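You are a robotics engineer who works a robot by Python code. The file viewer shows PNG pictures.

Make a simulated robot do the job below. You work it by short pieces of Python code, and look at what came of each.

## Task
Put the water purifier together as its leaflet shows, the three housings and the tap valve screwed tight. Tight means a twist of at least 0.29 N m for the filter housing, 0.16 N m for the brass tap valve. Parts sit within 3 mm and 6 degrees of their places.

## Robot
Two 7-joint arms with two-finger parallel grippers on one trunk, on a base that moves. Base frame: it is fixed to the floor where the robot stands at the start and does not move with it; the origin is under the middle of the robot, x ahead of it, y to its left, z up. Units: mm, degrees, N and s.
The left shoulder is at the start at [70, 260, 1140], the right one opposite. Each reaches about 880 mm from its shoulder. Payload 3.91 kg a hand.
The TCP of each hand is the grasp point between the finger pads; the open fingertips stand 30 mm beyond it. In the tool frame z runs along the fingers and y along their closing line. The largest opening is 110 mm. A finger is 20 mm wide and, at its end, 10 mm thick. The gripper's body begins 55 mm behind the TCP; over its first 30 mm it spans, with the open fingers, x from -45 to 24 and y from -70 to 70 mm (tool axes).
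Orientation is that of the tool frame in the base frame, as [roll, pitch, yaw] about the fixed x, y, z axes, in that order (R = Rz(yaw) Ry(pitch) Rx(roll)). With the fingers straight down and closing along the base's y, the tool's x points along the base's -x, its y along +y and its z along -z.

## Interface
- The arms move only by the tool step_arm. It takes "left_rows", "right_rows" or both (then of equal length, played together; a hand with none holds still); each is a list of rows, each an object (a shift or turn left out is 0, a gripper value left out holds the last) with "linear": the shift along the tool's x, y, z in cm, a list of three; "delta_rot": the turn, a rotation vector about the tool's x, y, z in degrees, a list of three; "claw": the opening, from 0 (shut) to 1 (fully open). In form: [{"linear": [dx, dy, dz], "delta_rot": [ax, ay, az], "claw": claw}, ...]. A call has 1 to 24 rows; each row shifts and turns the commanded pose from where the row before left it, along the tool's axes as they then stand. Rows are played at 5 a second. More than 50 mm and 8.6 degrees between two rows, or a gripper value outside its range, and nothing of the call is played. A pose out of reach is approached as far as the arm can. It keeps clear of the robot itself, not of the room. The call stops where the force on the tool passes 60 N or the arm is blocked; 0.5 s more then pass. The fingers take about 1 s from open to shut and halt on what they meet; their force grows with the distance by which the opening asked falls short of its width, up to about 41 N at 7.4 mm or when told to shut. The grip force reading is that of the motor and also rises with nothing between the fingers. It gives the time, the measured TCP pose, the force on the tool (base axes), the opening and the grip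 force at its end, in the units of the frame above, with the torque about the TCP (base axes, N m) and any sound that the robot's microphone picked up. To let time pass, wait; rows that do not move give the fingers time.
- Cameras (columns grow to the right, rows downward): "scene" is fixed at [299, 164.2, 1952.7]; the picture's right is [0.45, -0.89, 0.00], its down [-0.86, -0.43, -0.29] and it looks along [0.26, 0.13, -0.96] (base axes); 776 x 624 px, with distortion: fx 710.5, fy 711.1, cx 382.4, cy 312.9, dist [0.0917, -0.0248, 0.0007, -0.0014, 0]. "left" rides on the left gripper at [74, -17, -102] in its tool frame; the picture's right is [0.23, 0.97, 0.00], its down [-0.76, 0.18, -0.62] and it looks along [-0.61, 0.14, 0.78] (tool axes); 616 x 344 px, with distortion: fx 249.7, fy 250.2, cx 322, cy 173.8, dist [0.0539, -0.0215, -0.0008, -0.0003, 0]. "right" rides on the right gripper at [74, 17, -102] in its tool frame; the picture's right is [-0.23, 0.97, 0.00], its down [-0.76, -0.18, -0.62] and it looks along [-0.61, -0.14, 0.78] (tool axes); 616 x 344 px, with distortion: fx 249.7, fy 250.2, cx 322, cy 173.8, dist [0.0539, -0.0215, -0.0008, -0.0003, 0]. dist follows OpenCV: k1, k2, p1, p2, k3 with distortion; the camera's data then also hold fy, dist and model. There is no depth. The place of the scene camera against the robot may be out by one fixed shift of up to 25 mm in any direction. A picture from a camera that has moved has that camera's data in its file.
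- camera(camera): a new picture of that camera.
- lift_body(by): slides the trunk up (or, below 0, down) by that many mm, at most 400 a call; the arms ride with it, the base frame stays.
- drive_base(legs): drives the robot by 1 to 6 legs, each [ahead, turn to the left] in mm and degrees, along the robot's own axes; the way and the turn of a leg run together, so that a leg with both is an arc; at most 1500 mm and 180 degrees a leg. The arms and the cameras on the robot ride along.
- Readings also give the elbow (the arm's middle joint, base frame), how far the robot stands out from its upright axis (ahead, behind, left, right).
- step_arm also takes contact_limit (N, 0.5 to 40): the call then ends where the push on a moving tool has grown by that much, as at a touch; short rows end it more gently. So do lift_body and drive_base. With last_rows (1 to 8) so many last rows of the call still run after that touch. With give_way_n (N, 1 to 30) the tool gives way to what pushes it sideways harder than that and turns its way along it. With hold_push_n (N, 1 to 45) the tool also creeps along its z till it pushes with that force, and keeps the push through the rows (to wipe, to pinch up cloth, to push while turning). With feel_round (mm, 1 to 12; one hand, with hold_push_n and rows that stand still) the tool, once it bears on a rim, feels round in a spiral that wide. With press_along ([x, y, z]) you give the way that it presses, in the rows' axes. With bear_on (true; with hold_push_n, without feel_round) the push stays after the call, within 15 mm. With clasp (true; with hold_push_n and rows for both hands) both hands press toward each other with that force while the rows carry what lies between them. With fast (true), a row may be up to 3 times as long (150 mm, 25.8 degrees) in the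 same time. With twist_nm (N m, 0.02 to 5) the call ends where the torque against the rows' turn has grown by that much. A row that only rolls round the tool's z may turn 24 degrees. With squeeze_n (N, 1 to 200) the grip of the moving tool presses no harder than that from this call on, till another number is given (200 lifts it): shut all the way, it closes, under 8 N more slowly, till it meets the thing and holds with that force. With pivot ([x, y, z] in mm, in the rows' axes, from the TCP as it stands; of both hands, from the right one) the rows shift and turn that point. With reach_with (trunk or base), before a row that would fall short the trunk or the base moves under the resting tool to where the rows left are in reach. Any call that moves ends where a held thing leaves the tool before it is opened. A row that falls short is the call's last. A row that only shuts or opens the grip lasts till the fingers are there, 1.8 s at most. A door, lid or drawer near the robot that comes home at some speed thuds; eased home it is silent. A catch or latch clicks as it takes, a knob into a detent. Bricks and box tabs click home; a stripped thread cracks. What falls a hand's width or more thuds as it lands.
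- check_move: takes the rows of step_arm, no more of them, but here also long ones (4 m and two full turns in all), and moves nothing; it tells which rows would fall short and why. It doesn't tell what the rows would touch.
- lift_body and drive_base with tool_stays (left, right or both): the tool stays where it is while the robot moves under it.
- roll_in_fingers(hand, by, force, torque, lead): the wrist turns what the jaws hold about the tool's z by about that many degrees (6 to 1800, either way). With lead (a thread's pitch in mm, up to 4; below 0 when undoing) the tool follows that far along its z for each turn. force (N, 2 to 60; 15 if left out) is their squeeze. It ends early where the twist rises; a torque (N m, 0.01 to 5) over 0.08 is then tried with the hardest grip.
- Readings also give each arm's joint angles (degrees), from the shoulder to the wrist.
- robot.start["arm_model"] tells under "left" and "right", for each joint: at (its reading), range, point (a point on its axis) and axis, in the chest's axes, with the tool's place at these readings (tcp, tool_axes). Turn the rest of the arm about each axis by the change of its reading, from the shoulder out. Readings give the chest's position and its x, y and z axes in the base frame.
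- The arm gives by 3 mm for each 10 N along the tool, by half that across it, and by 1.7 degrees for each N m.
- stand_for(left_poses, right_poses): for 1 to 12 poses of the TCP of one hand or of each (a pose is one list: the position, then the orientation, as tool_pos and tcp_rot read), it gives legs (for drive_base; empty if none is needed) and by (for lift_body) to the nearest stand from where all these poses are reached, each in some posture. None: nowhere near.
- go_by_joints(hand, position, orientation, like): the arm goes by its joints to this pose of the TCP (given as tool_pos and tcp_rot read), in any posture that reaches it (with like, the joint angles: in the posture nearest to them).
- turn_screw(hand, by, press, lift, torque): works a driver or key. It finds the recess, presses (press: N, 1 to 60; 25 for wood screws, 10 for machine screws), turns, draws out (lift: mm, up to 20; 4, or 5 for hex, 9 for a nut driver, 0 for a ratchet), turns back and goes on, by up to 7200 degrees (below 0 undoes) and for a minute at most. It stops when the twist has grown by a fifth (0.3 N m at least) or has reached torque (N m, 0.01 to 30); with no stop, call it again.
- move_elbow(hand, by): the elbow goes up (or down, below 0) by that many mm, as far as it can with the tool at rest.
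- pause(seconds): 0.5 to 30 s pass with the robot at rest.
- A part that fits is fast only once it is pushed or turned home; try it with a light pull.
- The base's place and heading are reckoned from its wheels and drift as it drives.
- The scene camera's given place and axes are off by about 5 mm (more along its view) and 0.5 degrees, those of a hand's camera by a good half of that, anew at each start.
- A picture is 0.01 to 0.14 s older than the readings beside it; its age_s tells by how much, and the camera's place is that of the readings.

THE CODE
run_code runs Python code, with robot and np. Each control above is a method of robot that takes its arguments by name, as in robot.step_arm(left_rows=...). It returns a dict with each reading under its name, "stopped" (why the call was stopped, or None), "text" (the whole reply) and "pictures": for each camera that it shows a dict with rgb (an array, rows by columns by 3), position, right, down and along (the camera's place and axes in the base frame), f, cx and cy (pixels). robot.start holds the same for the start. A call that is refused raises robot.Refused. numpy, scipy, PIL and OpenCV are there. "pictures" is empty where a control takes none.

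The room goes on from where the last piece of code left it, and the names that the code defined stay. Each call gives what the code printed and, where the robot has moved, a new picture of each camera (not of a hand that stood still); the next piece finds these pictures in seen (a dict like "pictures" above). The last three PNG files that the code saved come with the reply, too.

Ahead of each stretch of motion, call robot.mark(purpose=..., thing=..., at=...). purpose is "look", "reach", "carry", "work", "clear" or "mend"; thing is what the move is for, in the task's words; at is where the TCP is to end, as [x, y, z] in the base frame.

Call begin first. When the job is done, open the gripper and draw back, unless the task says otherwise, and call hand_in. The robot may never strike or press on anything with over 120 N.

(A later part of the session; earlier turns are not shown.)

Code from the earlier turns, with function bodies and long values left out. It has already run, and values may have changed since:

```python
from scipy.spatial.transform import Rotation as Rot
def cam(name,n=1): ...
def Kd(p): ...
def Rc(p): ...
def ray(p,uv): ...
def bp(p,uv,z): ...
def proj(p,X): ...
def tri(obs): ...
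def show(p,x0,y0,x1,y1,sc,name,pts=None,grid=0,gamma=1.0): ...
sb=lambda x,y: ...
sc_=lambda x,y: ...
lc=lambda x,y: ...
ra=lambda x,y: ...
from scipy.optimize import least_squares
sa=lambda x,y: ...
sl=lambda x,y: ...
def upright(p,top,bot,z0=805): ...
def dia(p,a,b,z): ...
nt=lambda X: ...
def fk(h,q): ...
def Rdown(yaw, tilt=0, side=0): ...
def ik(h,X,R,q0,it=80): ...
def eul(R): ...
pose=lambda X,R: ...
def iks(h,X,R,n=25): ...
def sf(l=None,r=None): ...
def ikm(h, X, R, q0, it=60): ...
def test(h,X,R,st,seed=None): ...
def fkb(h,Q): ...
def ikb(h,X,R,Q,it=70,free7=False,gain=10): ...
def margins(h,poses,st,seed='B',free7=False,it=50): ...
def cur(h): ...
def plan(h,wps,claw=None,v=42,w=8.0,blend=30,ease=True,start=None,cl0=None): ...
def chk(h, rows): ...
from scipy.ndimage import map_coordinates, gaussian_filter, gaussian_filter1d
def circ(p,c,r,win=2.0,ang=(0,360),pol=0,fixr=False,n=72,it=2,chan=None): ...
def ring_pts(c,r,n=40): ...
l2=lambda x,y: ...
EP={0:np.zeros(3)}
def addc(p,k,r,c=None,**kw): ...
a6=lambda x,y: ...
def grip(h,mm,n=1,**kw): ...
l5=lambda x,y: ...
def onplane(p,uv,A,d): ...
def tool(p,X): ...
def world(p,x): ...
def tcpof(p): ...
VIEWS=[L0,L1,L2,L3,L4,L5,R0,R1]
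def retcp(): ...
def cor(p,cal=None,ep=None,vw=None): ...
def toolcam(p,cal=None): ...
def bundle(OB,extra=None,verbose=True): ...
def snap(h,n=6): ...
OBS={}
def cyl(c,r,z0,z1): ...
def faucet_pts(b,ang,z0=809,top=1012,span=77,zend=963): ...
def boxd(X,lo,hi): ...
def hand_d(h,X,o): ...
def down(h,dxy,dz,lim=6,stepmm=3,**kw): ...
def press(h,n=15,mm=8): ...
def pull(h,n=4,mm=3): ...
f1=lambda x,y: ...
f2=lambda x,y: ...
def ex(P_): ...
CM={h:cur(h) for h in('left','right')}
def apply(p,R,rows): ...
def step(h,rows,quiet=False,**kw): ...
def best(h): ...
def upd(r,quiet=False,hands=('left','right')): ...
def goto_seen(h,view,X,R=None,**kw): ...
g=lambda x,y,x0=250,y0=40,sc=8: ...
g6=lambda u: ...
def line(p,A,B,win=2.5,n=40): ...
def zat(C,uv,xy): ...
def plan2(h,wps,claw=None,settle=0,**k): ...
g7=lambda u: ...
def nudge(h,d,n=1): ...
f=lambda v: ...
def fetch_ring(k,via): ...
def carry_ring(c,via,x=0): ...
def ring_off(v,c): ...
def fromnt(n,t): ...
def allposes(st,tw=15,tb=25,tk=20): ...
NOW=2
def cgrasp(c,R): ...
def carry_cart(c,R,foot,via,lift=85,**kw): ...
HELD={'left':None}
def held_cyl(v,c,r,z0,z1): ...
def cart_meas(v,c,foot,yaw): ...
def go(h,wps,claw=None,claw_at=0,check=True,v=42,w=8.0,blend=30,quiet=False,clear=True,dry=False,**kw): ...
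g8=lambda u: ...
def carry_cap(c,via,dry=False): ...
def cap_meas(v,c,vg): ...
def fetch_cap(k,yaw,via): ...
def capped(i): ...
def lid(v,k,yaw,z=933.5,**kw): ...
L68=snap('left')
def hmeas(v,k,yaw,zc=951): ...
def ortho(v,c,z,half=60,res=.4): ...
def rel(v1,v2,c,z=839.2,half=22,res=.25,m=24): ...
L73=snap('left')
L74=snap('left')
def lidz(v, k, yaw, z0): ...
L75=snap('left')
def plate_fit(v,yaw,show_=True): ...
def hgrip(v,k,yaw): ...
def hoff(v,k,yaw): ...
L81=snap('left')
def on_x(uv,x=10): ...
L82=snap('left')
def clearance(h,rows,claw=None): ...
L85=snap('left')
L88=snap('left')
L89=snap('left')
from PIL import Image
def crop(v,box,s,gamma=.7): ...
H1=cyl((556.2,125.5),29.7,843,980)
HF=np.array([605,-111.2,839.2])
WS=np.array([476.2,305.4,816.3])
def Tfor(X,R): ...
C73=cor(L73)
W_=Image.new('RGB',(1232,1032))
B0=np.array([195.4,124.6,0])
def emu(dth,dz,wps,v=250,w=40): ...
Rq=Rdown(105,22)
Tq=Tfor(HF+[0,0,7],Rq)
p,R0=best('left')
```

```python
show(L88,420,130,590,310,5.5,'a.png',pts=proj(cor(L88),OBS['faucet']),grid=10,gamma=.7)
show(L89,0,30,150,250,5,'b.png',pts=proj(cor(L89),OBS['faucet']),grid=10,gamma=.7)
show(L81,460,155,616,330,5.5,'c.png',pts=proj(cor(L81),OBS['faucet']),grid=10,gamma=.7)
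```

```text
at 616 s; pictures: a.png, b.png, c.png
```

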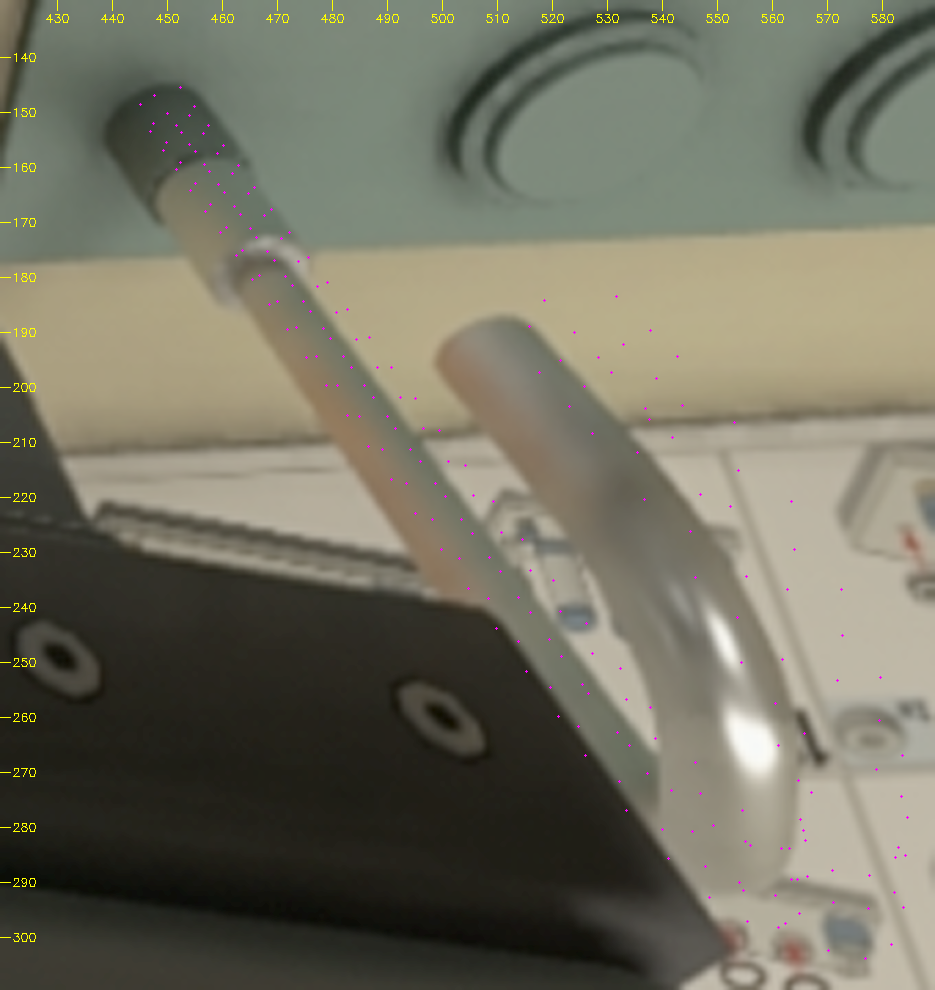

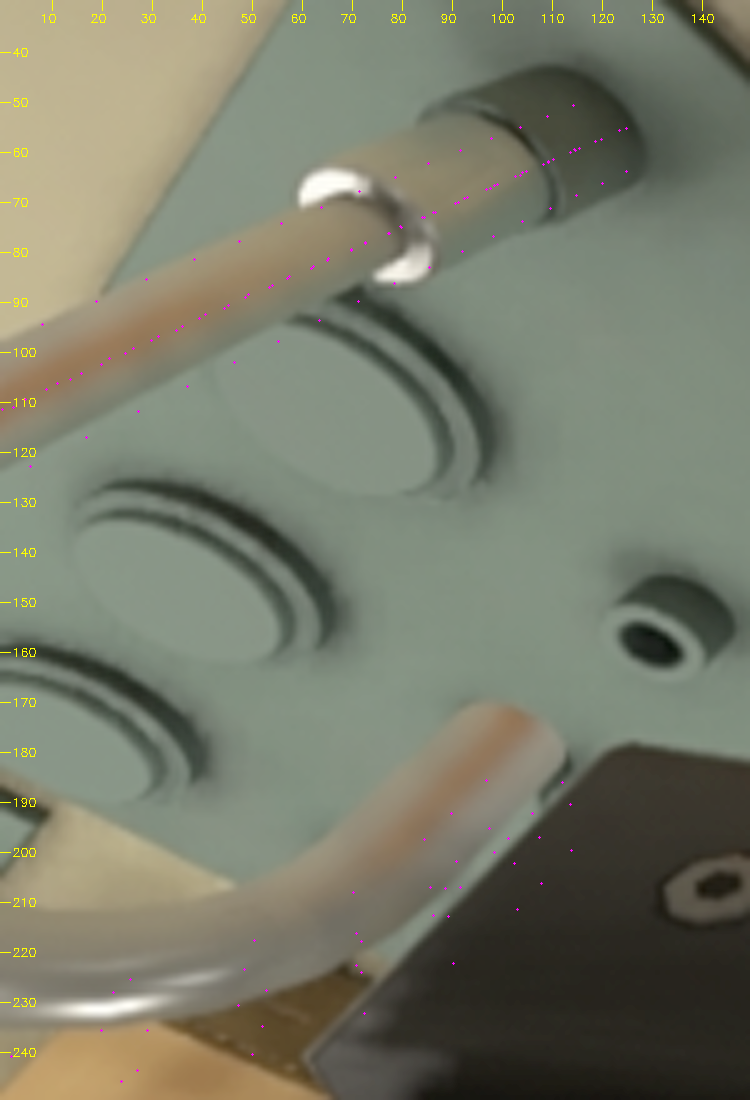

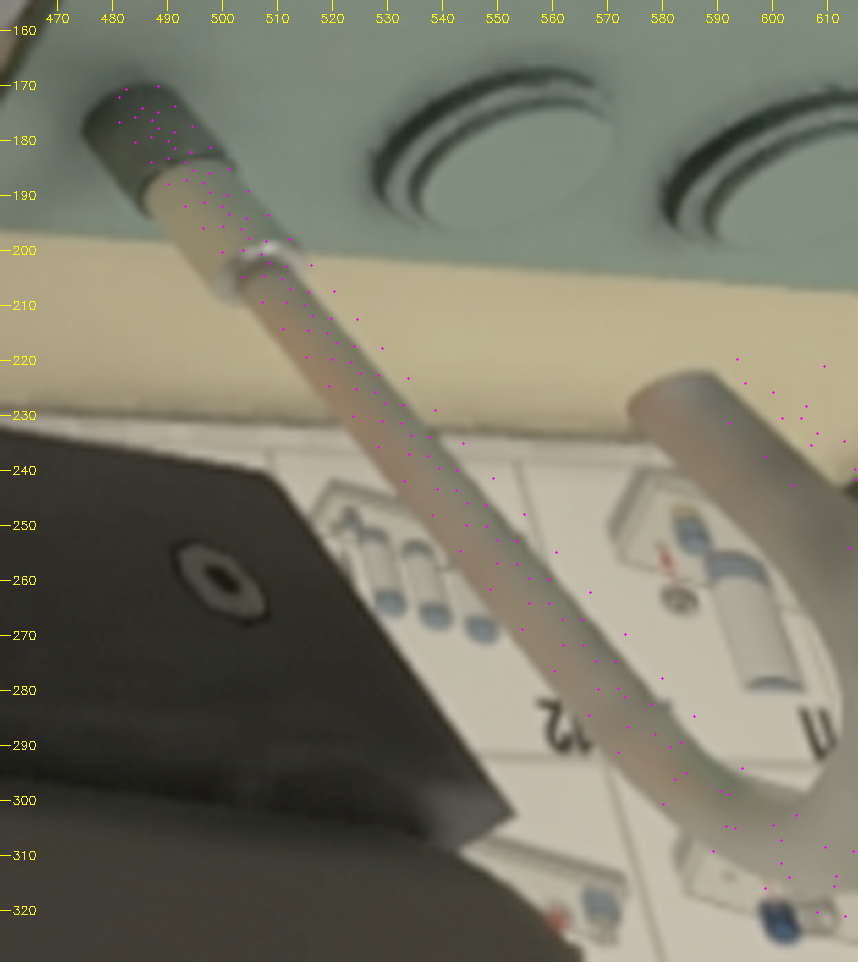

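```python
C88,C89,C81,C82=map(cor,(L88,L89,L81,L82))
sp=tri([(C88,(508,195)),(C89,(102,179)),(C81,(582,229))]);print('spout',sp)
ct=tri([(C88,(467.3,179)),(C89,(72.5,75)),(C81,(506.5,204.5)),(C82,(22.5,122.5))]);print('collar top',ct)
print('cup top',tri([(C88,(456.3,165)),(C89,(97,62.5)),(C81,(494,189))]))
print('cup bottom',tri([(C88,(447.7,152.5)),(C89,(114,54.5)),(C81,(483,177))]))
SIL=[(C88,[(470,187),(485,211),(497,234),(479,186.5),(500,216),(520,243),(539,268),(505,205),(520,223),(532,245),(539,265),(524,195),(540,215),(554,236),(562,255),(564.5,272),(562,287),(552,293)]),
 (C89,[(0,98),(30,84.5),(0,123),(30,107.5),(55,94.5),(85,178),(70,194),(50,206.5),(20,211.5),(0,211.5),(100,197),(80,216),(60,227),(30,234),(5,235)]),
 (C81,[(520,229),(540,254),(560,279),(580,301),(595,312.5),(525,220),(550,249),(575,278),(595,297),(606,298),(612.5,282),(605,261),(585,241),(600,231),(612,242)])]
def axis(x):
    bx,by,ang,span,top,zend,rt,tx,ty=x
    d=np.array([np.cos(np.radians(ang)),np.sin(np.radians(ang)),0]);rr=span/2;zc=top-rr
    pts=np.array([[0,0,z] for z in np.linspace(850,zc,200)]+[d*(rr-rr*np.cos(a))+[0,0,zc+rr*np.sin(a)] for a in np.linspace(0,np.pi,300)]+[d*span+[0,0,z] for z in np.linspace(zc,zend,40)])
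    pts[:,0]+=bx+tx*(pts[:,2]-860)/100;pts[:,1]+=by+ty*(pts[:,2]-860)/100
    return pts
def res(x):
    A=axis(x);o=[]
    for C,uv in SIL:
        for u in uv:
            d=ray(C,u);w_=A-C['position'];o.append(np.linalg.norm(w_-np.outer(w_@d,d),axis=1).min()-x[6])
    o+=list(A[-1]-sp[0]);o+=list((np.array(x[:2])-ct[0][:2])*2);o+=[x[7]*.5,x[8]*.5]
    return np.array(o)
o=least_squares(res,[627,316,-135,77,1012,960,6,0,0],loss='soft_l1',f_scale=.5,diff_step=1e-4);print(np.round(o.x,2).tolist(),np.round(o.fun,1))
FX=o.x
```

```text
spout (array([573.4, 265.3, 962. ]), [array([-0.3,  0.4]), array([ 0.1, -0.5]), array([ 0.9, -0.2])])
collar top (array([626.8, 316.1, 868.8]), [array([0.6, 0.4]), array([ 1.6, -1.2]), array([0.7, 0.1]), array([-0.3,  0.2])])
cup top (array([627.7, 315.9, 839.9]), [array([ 0.4, -0.1]), array([ 0.5, -0. ]), array([-0.2,  0.3])])
cup bottom (array([628.5, 316.7, 812.4]), [array([0.5, 0.6]), array([ 1.1, -0.6]), array([ 0.3, -0.2])])
[627.02, 316.11, -140.02, 67.18, 1008.38, 962.02, 5.48, -3.17, -6.5] [-3.3 -2.5 -0.2 -0.1 -0.3  0.1  0.1  1.   0.1  0.1  0.4  0.6  0.3  0.7  0.5 -0.4 -0.8 -0.3  0.7  0.3 -0.8 -0.1  0.2  1.7  0.9 -0.7 -0.2  0.1 -0.5  0.6  1.5
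  1.   0.1  0.1 -0.1 -0.3 -0.7 -0.  -1.3 -0.9 -0.5 -0.1  2.2 -0.3 -0.9  0.8 -0.1  0.1 -1.1  1.   0.   0.4 -0.  -1.6 -3.3]
at 616 s; pictures: none, as the robot has not moved
```

```python
A=axis(FX)[::12];OBS['faucet']=np.r_[OBS['faucet'],np.array([p_+e for p_ in A for e in 6.5*np.r_[np.eye(3),-np.eye(3)]])]
p,R0=best('left');yawp=68
Rp=Rdown(yawp,22);Tp=Tfor(WS+[0,0,-2],Rp);hov=Tp+[0,0,26]
wp=[(p+[0,0,54],None),([490,165,1014],Rdown(125,3)),([455,240,930],Rdown(92,15)),(hov,Rp)]
rows=plan2('left',wp,blend=22,v=36)
q,Rr=best('left');out=[]
for r_ in rows:
    dp=Rr@np.array(r_['linear'])*10/4;dR=Rot.from_rotvec(np.radians(r_['delta_rot'])/4).as_matrix();dd=[]
    for k in range(4): q=q+dp;Rr=Rr@dR;dd.append(hand_d('left',(H1-q)@Rr,72).min())
    out.append(int(min(dd)))
print(out)
assert min(out[3:])>12
robot.mark(purpose='reach',thing='chrome washer',at=Tp.tolist())
r=go('left',wp,claw=48,claw_at=5,blend=22,v=36,clear=14)
OBS['h1']=H1
L90=snap('left');c,rr,res_,pts=circ(cor(L90),WS,15.5,win=4,pol=-1,it=3);print(c,rr,res_,tool(L90,c))
show(L90,0,0,616,344,2,'a.png',pts=pts)
```

```text
[5, 5, 20, 19, 24, 38, 48, 40, 30, 30, 36, 36, 44]
clearance {'h2': 19, 'faucet': 17, 'mon': 35}
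t 619.2 stopped: no
  left [473.6, 298.3, 864.7] [179.9, 21.9, -112.0] F [-0.2, -0.3, -0.7] M [0.01, -0.04, 0.01] open 47.5 gf 0.1 q [58, 6, -145, 117, -76, -42, -50]
   landed off [-0.3 -1.5 -1.2] [-0.1  0.1  0. ]
[473.3 305.6 816.3] 15.560813974590342 0.04998048767309804 [11.3  2.4 47.7]
at 619 s; pictures: scene, left, a.png
```

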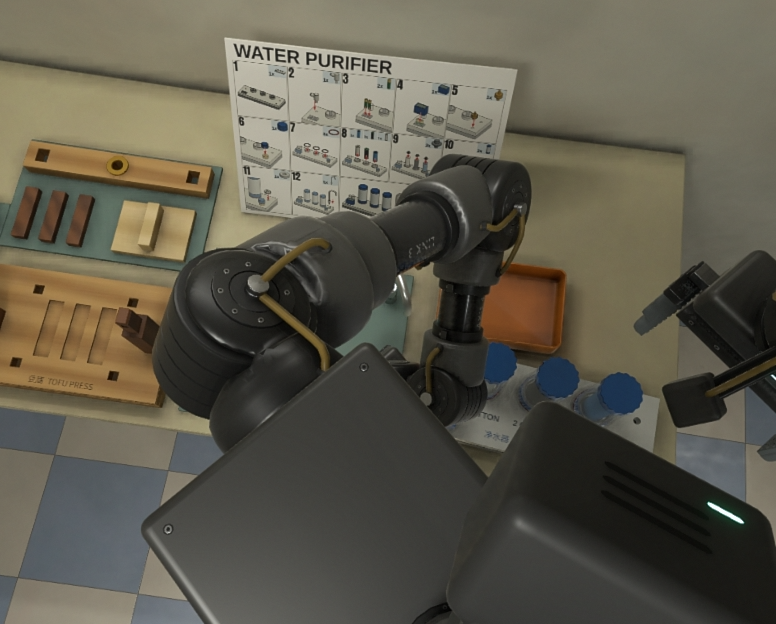

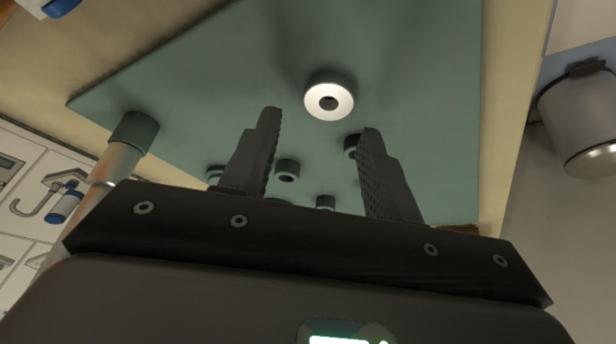

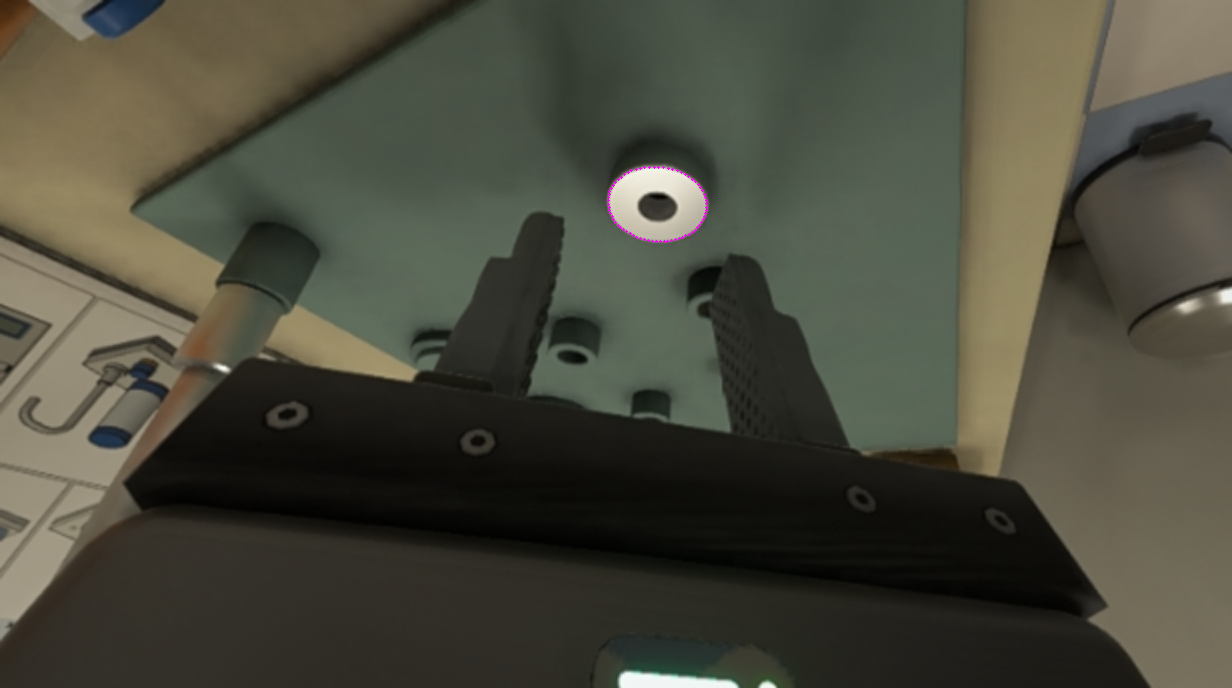

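```python
C90=cor(L90)
pts=np.concatenate([proj(C90,ring_pts([c[0],c[1],z],15.55,48)) for z in (807,)])
show(L90,295,55,365,130,13,'a.png',pts=pts,gamma=.55)
print('lowest finger corner at grip',(Tfor(c+[0,0,-2],Rp)+Rp@[10,0,30]))
show(L90,0,160,110,260,9,'b.png',gamma=.8)
```

```text
lowest finger corner at grip [471.8 301.8 808.3]
at 619 s; pictures: a.png, b.png
```

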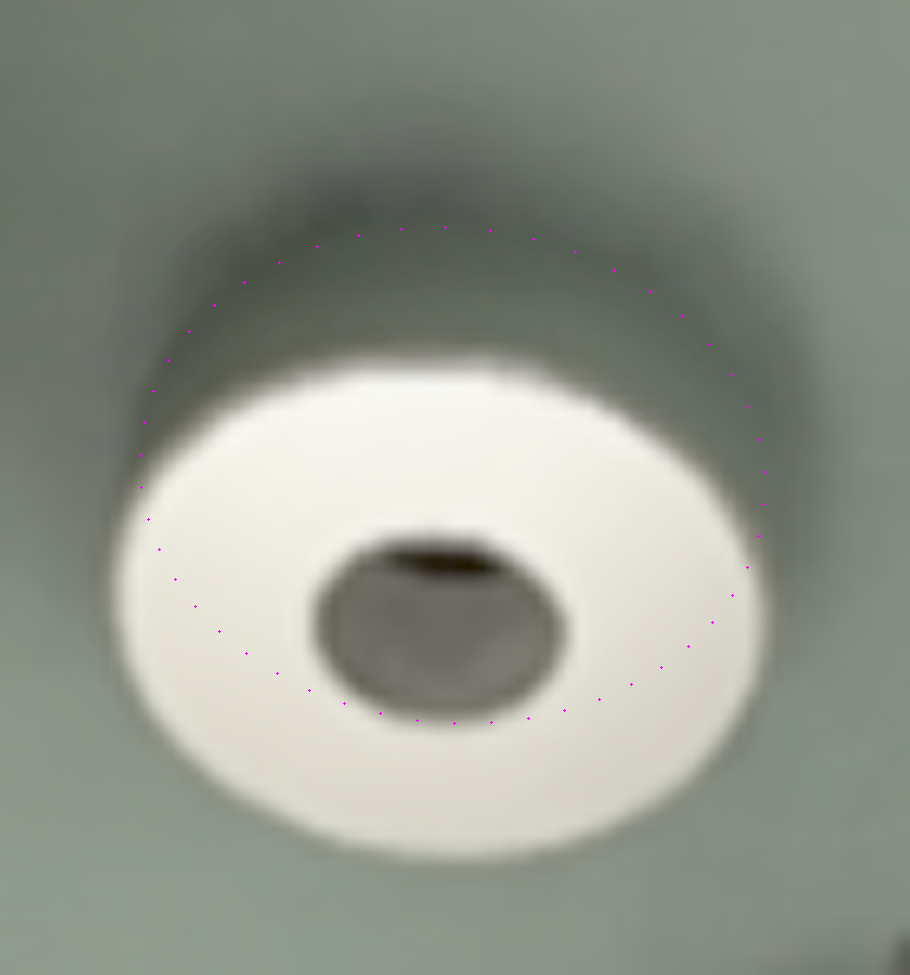

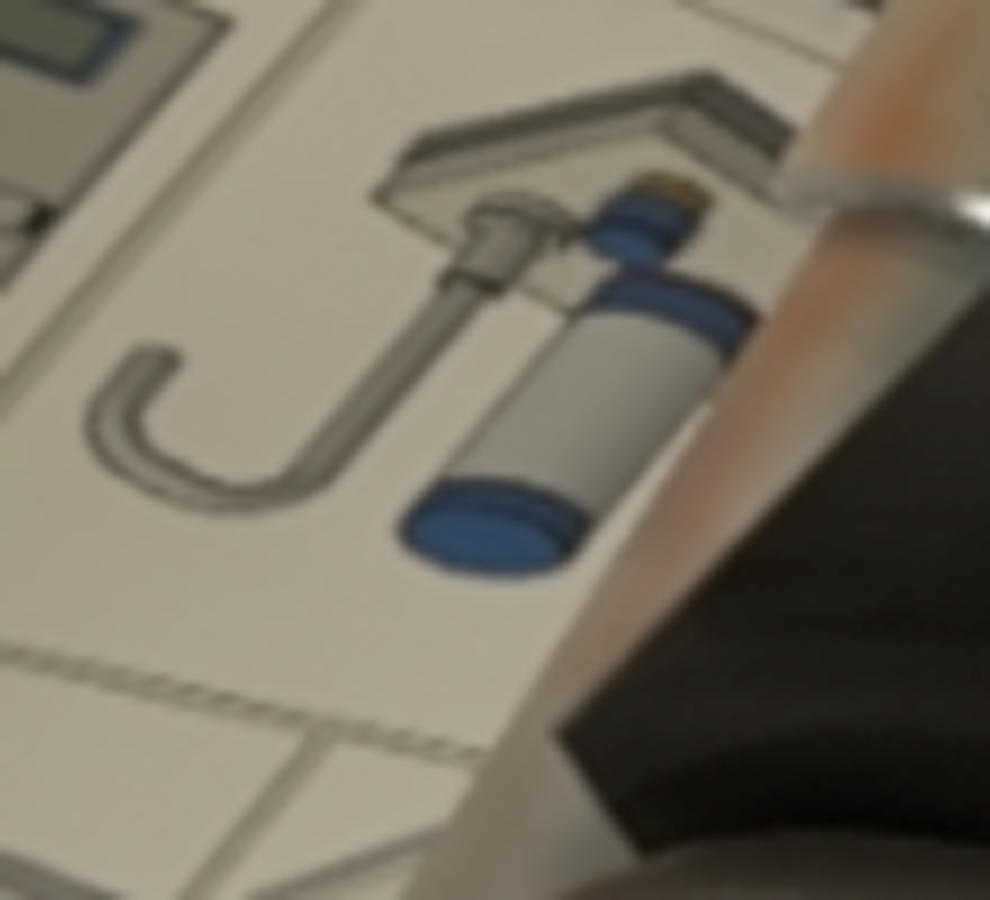

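```python
Tg=Tfor(c+[0,0,-1.3],Rp);print(Tg)
r=goto_seen('left',L90,Tg,Rp,v=8,contact_limit=5)
L91=snap('left');c1,rr,res_,pts=circ(cor(L91),c,15.5,win=4,pol=-1,it=3);print(c1,rr,res_,tool(L91,c1),'low corner',world(L91,[10,0,30]))
show(L91,220,60,420,200,5,'a.png',pts=pts)
```

```text
[471.1 300.  840.6]
clearance {'faucet': 17, 'mon': 10}
t 620.7 stopped: no
  left [471.2, 298.6, 839.3] [179.9, 21.9, -111.9] F [-0.8, 0.0, 0.4] M [0.01, -0.03, 0.0] open 47.5 gf 0.2 q [56, 7, -145, 112, -73, -43, -56]
   landed off [-0.8 -2.8 -2.1] [-0.1  0.1  0.1]
[472.3 303.9 816.3] 15.45221142762399 0.00286106657402474 [ 3.2  0.2 23.9] low corner [471.  300.1 808.1]
at 621 s; pictures: scene, left, a.png
```

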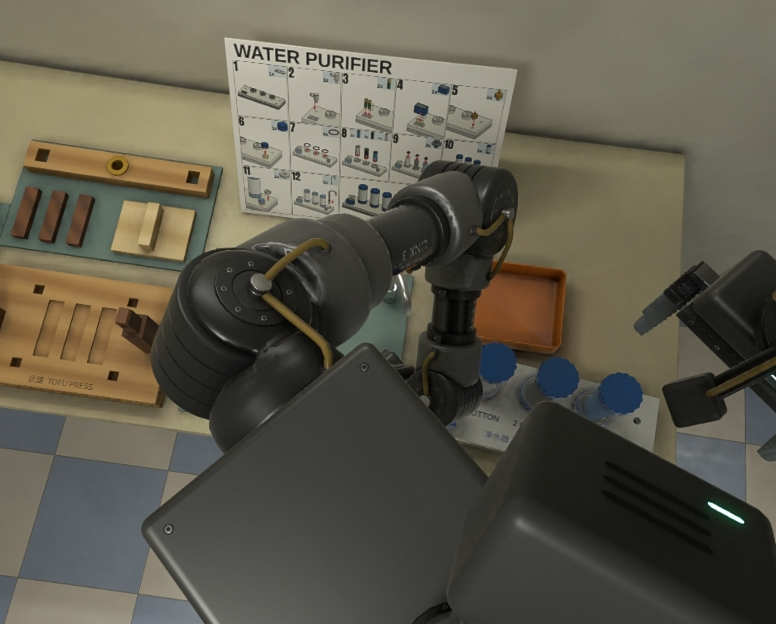

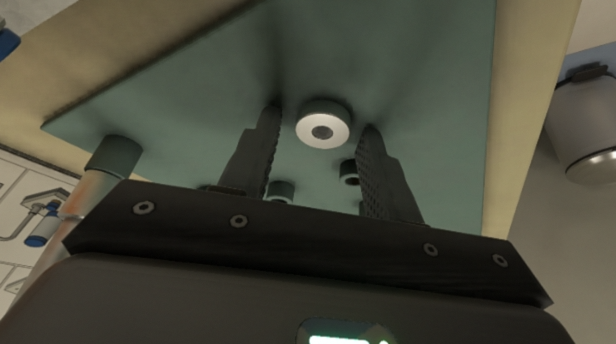

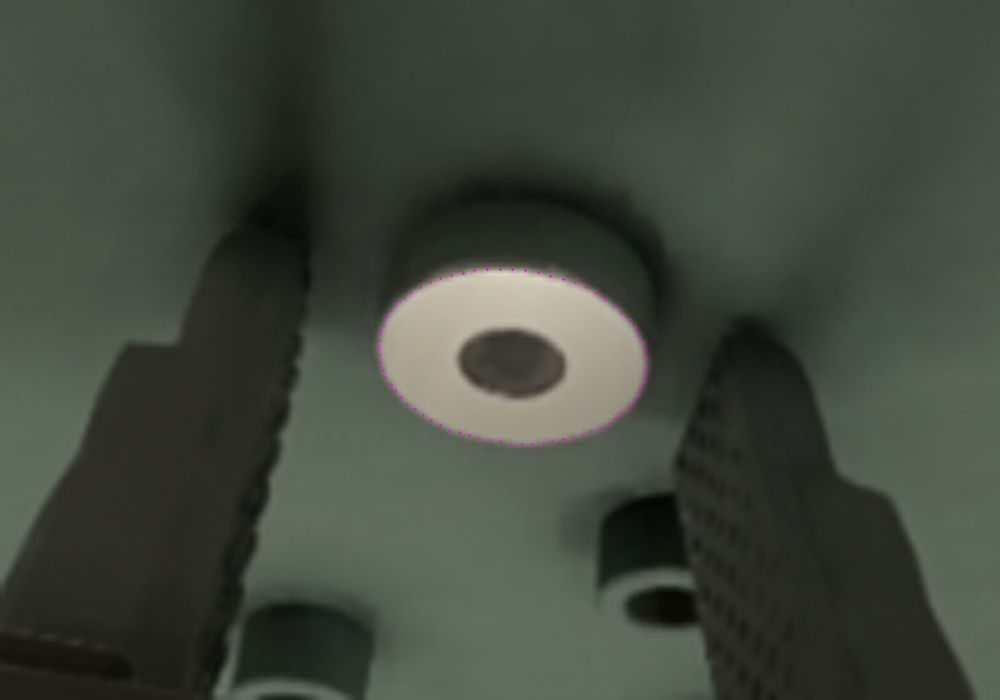

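```python
r=grip('left',0,squeeze_n=20)
L92=snap('left');c1,rr,res_,pts=circ(cor(L92),c1,15.5,win=3,pol=-1,it=3);WT=tool(L92,c1);print(c1,rr,WT);WN=L92['Rt'].T@[0,0,1.]
HELD['left']=held_cyl(L92,c1,15.6,807,816.3)
p,R0=best('left')
wpA=[(p+[-3,-4,45],None),([440,235,925],Rdown(80,22))]
go('left',wpA,dry=True,v=30)
def ride(P_,R_,dth,o=31):
    out={}
    for a in np.linspace(0,dth,12):
        Rz=Rot.from_euler('z',a,degrees=True).as_matrix();q=Rz@(np.array(P_)-B0)+B0
        for n_,X in OBS.items():
            d=hand_d('left',(X-q)@(Rz@R_),o).min()
            if d<60: out[n_]=min(out.get(n_,999),int(d))
    return q,out
print(ride([440,235,925],Rdown(80,22),-21))
Rq=Rdown(106,22);Tq=HF+[0,0,9.3]-Rq@WT;print(Tq)
q,_=ride([440,235,925],Rdown(80,22),-21)
wpB=[([462,0,930],Rdown(80,22)),([510,-130,935],Rdown(100,22)),([590,-135,925],Rq),(Tq+[0,0,18],Rq)]
print(emu(-21,0,[([440,235,925],Rdown(80,22)),(q,Rdown(59,22))]+wpB+[(Tq+[0,0,-4],None)],v=100))
sv=CM['left'];CM['left']=(q,Rdown(59,22));print(clearance('left',plan2('left',wpB+[(Tq,None)],blend=40)));CM['left']=sv
```

```text
t 622.1 stopped: no
  left [471.7, 298.5, 839.5] [179.9, 21.9, -111.9] F [-0.1, -0.8, -0.1] M [-0.02, -0.01, -0.01] open 30.2 gf 19.2 q [56, 7, -145, 112, -72, -43, -57]
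[473.2 304.2 816.3] 15.484444084372573 [ 2.8  0.1 24.3]
6 every row is in reach
clearance {'faucet': 19, 'mon': 14, 'h1': 35}
(array([463.3, 140. , 925. ]), {'faucet': 52, 'mon': 19, 'h1': 4, 'elbow': 52, 'h2': 44})
[ 606.9 -117.4  872.1]
every row is in reach
{'mon': 20, 'held-mon': 18, 'h1': 9, 'h2': 15, 'h3': 14, 'knob': 12, 'held-knob': 17, 'held-h3': 24}
at 622 s; pictures: scene, left
```

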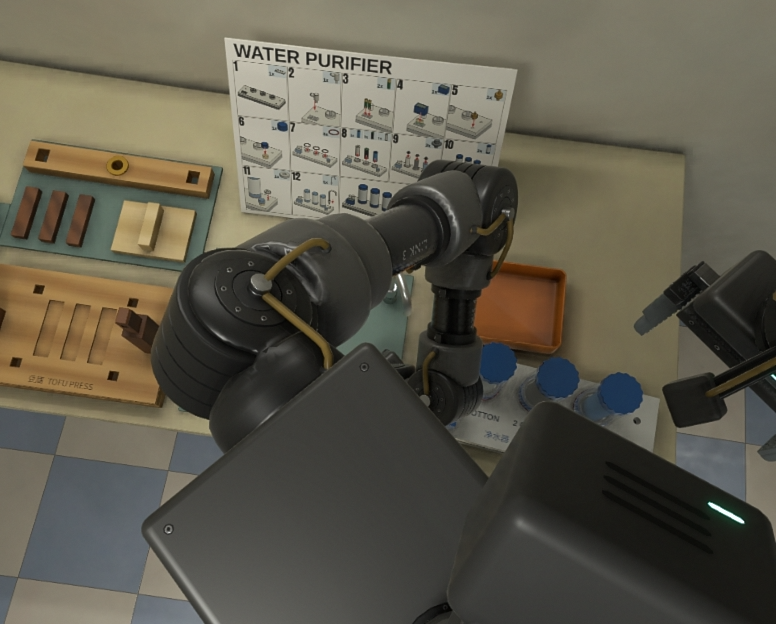

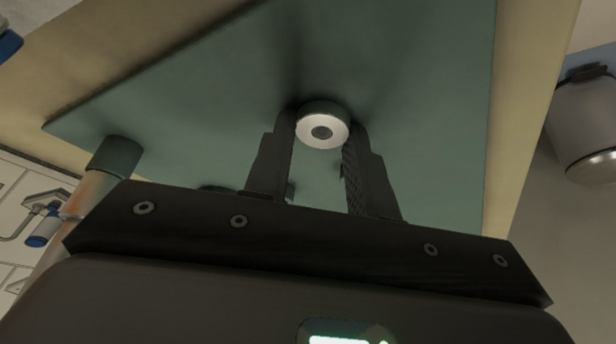

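```python
PA=[408,215,945];RA=Rdown(82,22)
wpA=[(p+[-6,0,50],None),(PA,RA)]
go('left',wpA,dry=True,v=30)
q,o_=ride(PA,RA,-21);print(q,o_)
wpB=[([440,-10,945],Rdown(82,22)),([495,-150,945],Rdown(100,22)),([595,-150,935],Rq),(Tq+[0,-2,16],Rq)]
print(emu(-21,0,[(PA,RA),(q,Rdown(61,22))]+wpB+[(Tq+[0,0,-4],None)],v=100))
sv=CM['left'];CM['left']=(q,Rdown(61,22));print(clearance('left',plan2('left',wpB,blend=40)),clearance('left',plan2('left',wpB[:-1],blend=40)));CM['left']=sv
```

```text
7 every row is in reach
clearance {'faucet': 20, 'mon': 15}
[426.3 132.8 945. ] {'mon': 39, 'h1': 42}
every row is in reach
{'h3': 25, 'knob': 15, 'held-knob': 23, 'held-h3': 26} {'h3': 39, 'knob': 35}
at 622 s; pictures: scene
```

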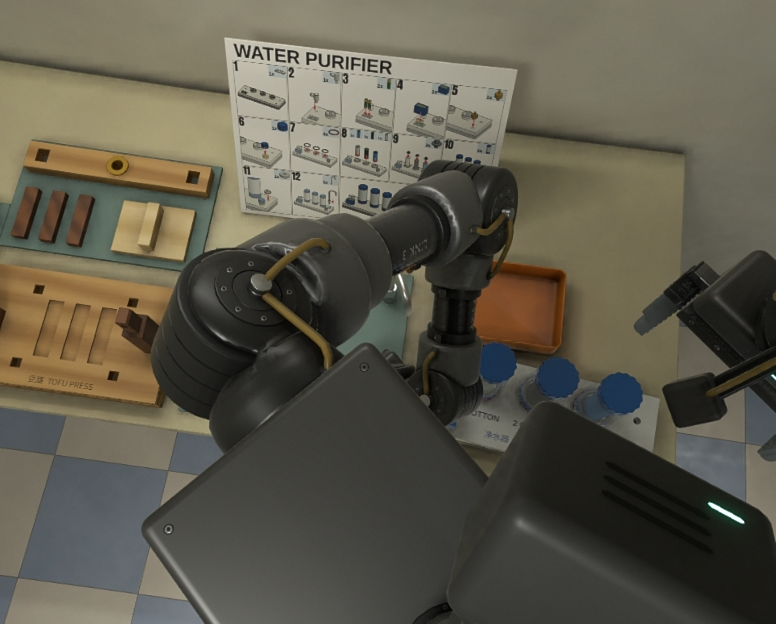

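```python
print('tripod',bp(cor(L75),(570,158),100),bp(cor(L75),(490,163),10),bp(cor(L68),(92,84),10),bp(cor(L85),(125,138),10))
print(NOW,EP)
```

```text
tripod [-341.1 -961.3  100. ] [-342.8 -667.3   10. ] [ -35.3 -991.7   10. ] [ -26.7 -992.2   10. ]
2 {0: array([-0. ,  0.6, -0.1])}
at 622 s; pictures: none, as the robot has not moved
```

```python
robot.mark(purpose='carry',thing='chrome washer',at=Tq.tolist())
r=go('left',wpA,v=30)
r=robot.drive_base(legs=[[0,-21]]);upd(r,hands=('left',));CM['left']=cur('left');NOW=3
print([l for l in r['text'].split('\n') if l.startswith(('robot x','chest pos'))])
L93=snap('left');show(L93,0,0,616,344,2,'a.png',pts=np.r_[proj(cor(L93),OBS['h1']),proj(cor(L93),OBS['mon'])])
```

```text
clearance {'faucet': 20, 'mon': 15}
t 624.0 stopped: no
  left [407.9, 213.7, 945.3] [179.9, 22.3, -98.3] F [0.7, 0.0, 0.1] M [0.02, -0.01, 0.02] open 30.1 gf 19.1 q [66, -13, -138, 128, -79, -22, -16]
   landed off [-0.1 -1.3  0.3] [ 0.3  0.  -0.3]
t 625.7 stopped: no
  left [426.8, 129.3, 945.5] [179.8, 22.1, -120.0] F [0.2, -0.7, -1.7] M [-0.01, -0.02, 0.01] open 30.1 gf 18.5 q [66, -13, -138, 128, -79, -22, -16]
['robot x, y, heading: [197.6, 124.9, -45.6]', 'chest position: [199.2, 124.7, 1422.0]']
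at 626 s; pictures: scene, right, left, a.png
```

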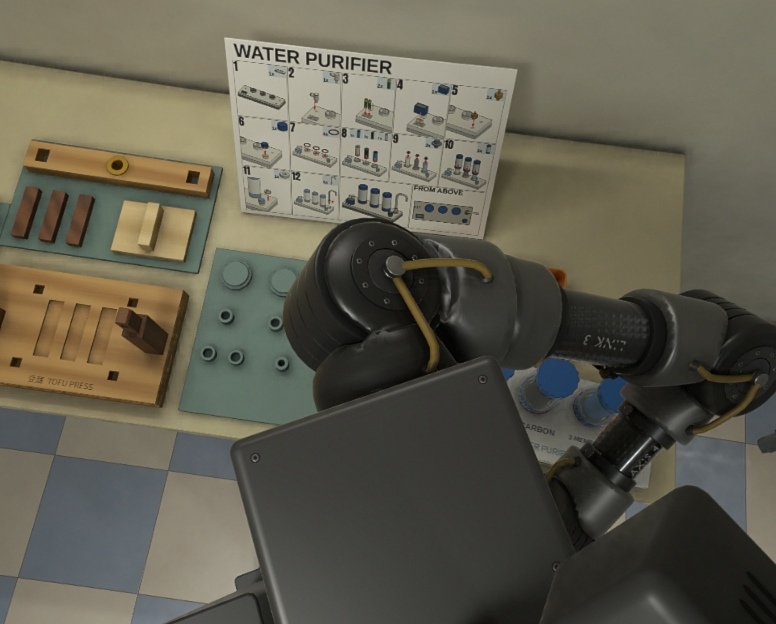

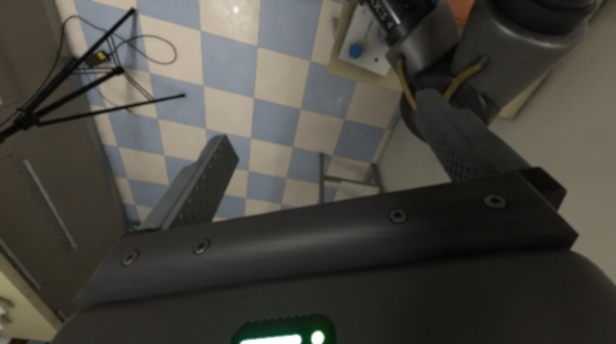

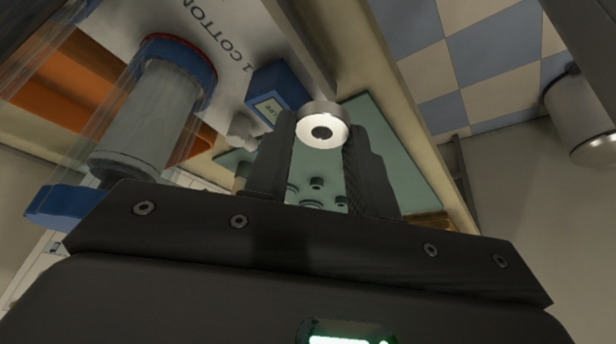

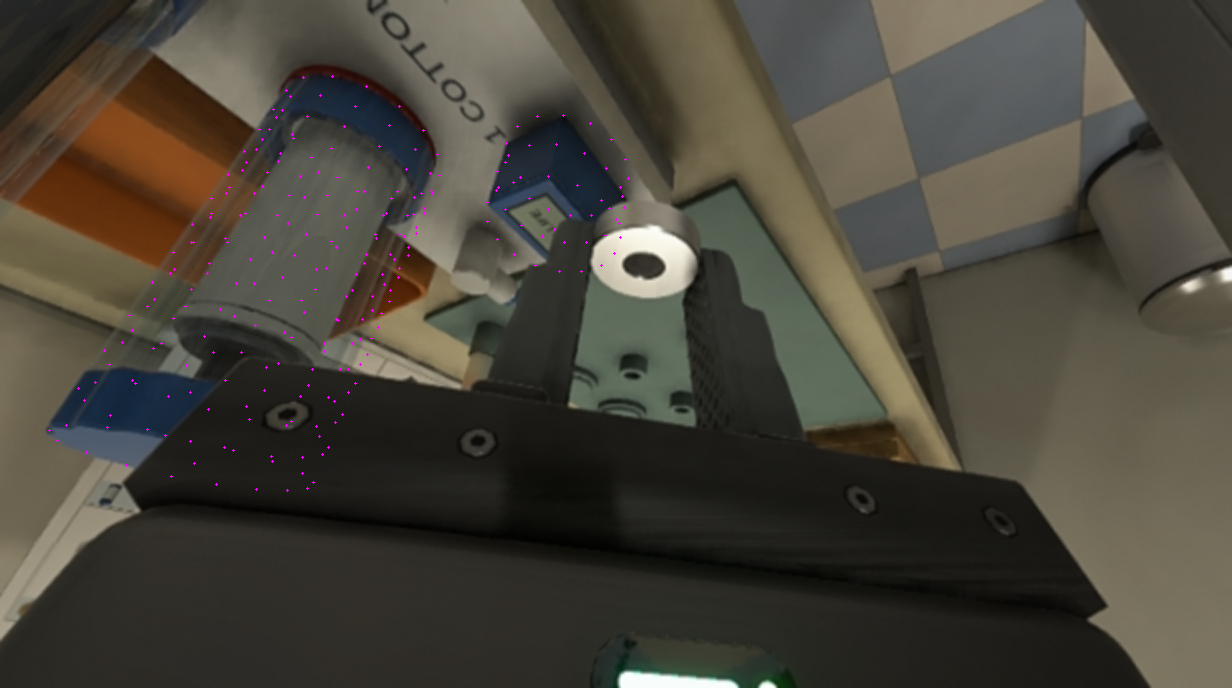

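```python
show(L93,130,20,230,100,10,'b.png',gamma=.6)
go('left',wpB,dry=True,blend=45,v=38)
r=go('left',wpB,blend=45,v=38)
L94=snap('left');show(L94,0,0,616,344,2,'a.png',pts=proj(cor(L94),ring_pts(HF,5.4,24)))
```

```text
13 every row is in reach
clearance {'h3': 25, 'knob': 15, 'held-knob': 24, 'held-h3': 26}
clearance {'h3': 25, 'knob': 15, 'held-knob': 24, 'held-h3': 26}
t 628.7 stopped: no
  left [603.4, -117.9, 889.5] [-180.0, 22.1, -74.3] F [-1.2, -0.7, -1.6] M [-0.01, -0.02, -0.01] open 30.2 gf 19.3 q [72, -4, -129, 56, -67, 17, -54]
   landed off [-3.5  1.5  1.4] [ 0.1  0.  -0.3]
at 629 s; pictures: scene, left, b.png, a.png
```

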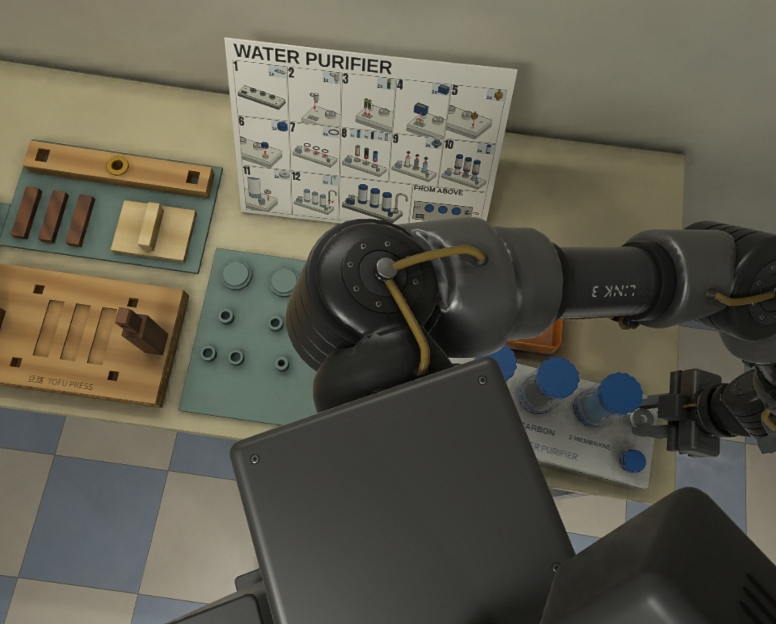

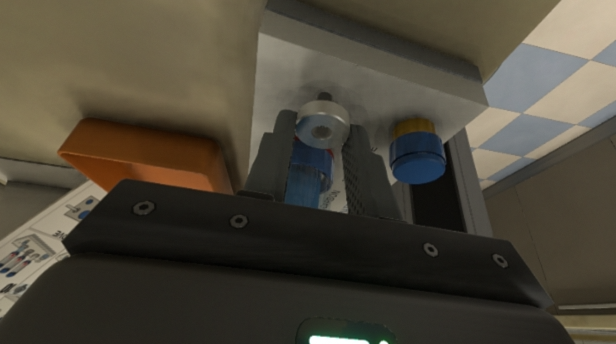

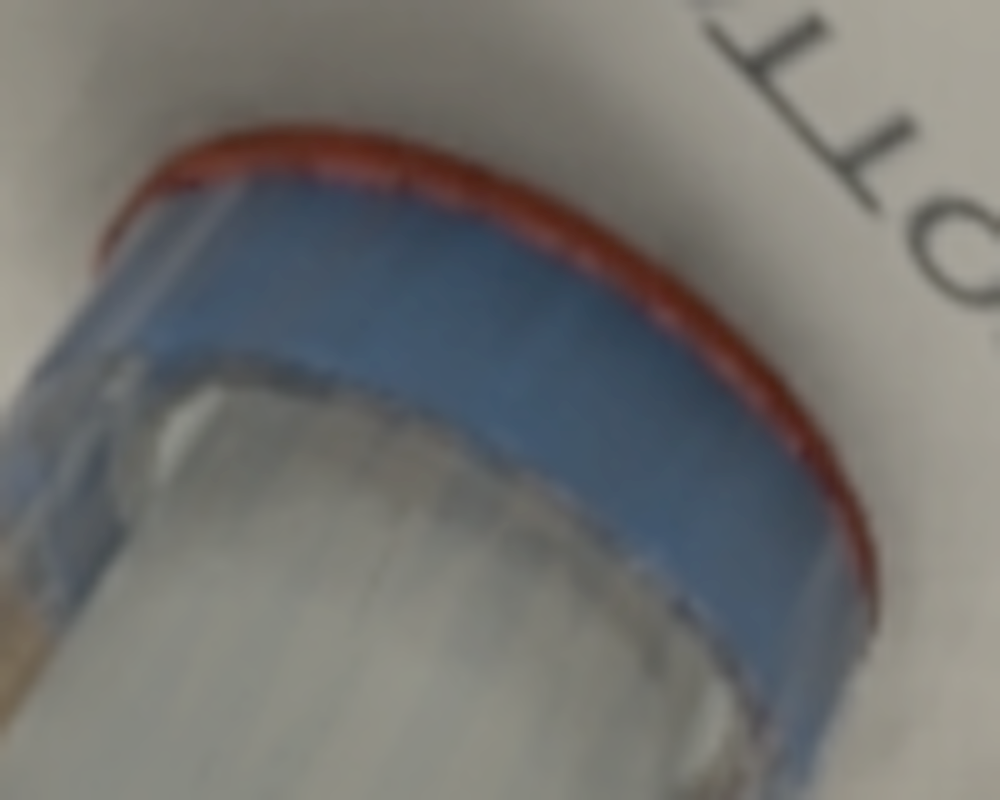

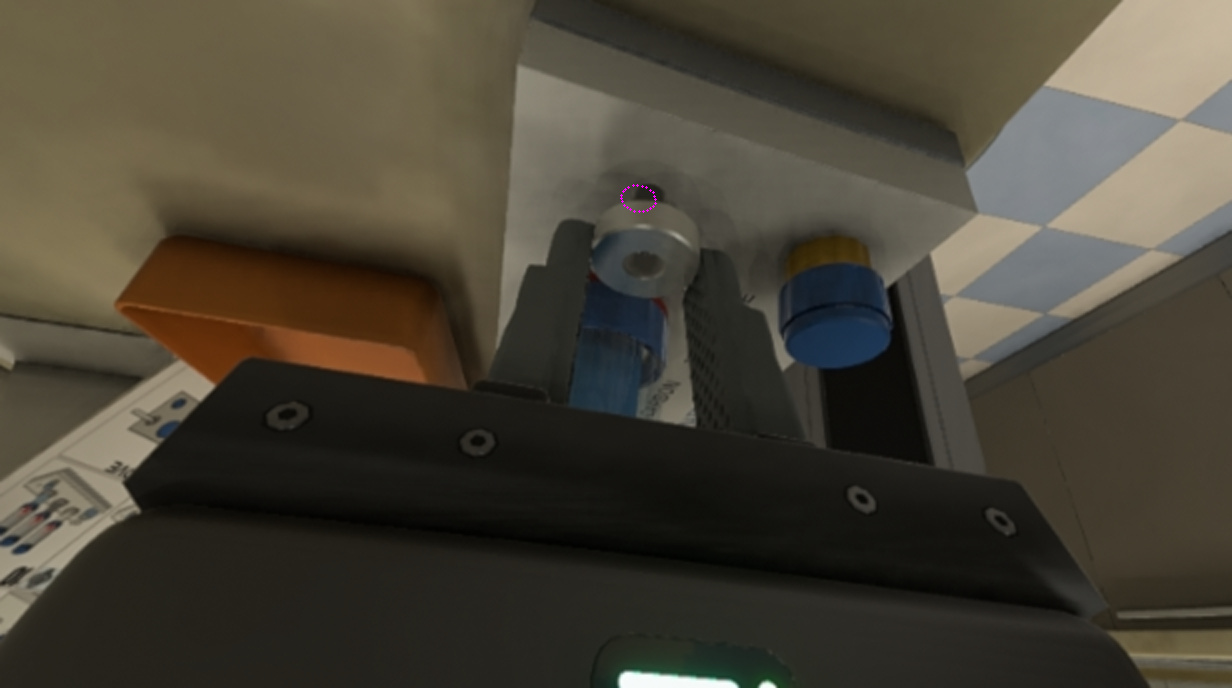

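```python
def edge_line(v,A,B,z,win=3,n=40):
    """fit a straight level edge between world points A,B; returns point, direction"""
    C=cor(v);A=np.array(A[:2],float);B=np.array(B[:2],float);d=(B-A)/np.linalg.norm(B-A);nn=np.array([-d[1],d[0]]);im=v['rgb'].astype(float)
    s=np.arange(-win-1,win+1,.1);E=[]
    for t in np.linspace(0,1,n):
        Q=A+(B-A)*t+s[:,None]*nn;uv=proj(C,np.c_[Q,np.full(len(s),z)])
        pr=np.stack([map_coordinates(im[...,j],[uv[:,1],uv[:,0]],order=3,mode='nearest') for j in range(3)],-1)
        m=np.linalg.norm(gaussian_filter1d(pr,3,axis=0,order=1),axis=1);m[:10]=0;m[-10:]=0;E.append(Q[m.argmax()])
    E=np.array(E);o=least_squares(lambda x:(E-A)@nn-x[0]-x[1]*((E-A)@d),[0,0],loss='cauchy',f_scale=.2)
    dd=d+nn*o.x[1];return A+nn*o.x[0],dd/np.linalg.norm(dd),np.median(abs(o.fun))
def dist(L,X): return float(np.cross(L[1],np.array(X[:2])-L[0]))
# top-down views: hole against the plate's edges
for v,hp,segs in ((L75,(390,33),[((423,5),(446,100)),((200,115),(330,3))]),(L74,(249,59),[((212,5),(222,95)),((225,100),(245,103))])):
    C=cor(v);h_,rr,_,_=circ(C,bp(C,hp,839.2),5.4,win=2.5,pol=1,it=3)
    for a_,b_ in segs:
        L=edge_line(v,bp(C,a_,839.2),bp(C,b_,839.2),839.2);print(h_,round(dist(L,h_),2),np.degrees(np.arctan2(L[1][1],L[1][0])).round(2),L[2].round(2))
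print('front right corner',bp(cor(L75),(448.3,108.6),839.2),'rear right',bp(cor(L74),(222.3,99.7),839.2))
C=cor(L94);h_,rr,res_,pts=circ(C,HF+[-2.5,-.5,0],5.35,win=2.5,pol=1,it=3,ang=(-74-75,-74+75),fixr=True);print('hole',h_,res_)
print(bp(C,(258.7,32),839.2),bp(C,(488.3,105.3),839.2),'washer',world(L94,WT))
show(L94,285,75,365,160,11,'a.png',pts=np.r_[pts,proj(C,ring_pts(world(L94,WT),15.5,48))],gamma=.7)
```

```text
[ 604.8 -111.2  839.2] -28.83 -168.07 0.07
[ 604.8 -111.2  839.2] -51.96 -70.46 2.01
[ 605.8 -111.3  839.2] 28.75 11.7 0.05
[ 605.8 -111.3  839.2] 42.94 101.34 0.17
front right corner [ 518.2 -158.7  839.2] rear right [ 654.3 -130.7  839.2]
hole [ 602.5 -113.5  839.2] 0.1180135411378096
[ 649.4 -133.3  839.2] [ 516.7 -160.6  839.2] washer [ 601.3 -112.8  865.4]
at 629 s; pictures: a.png
```

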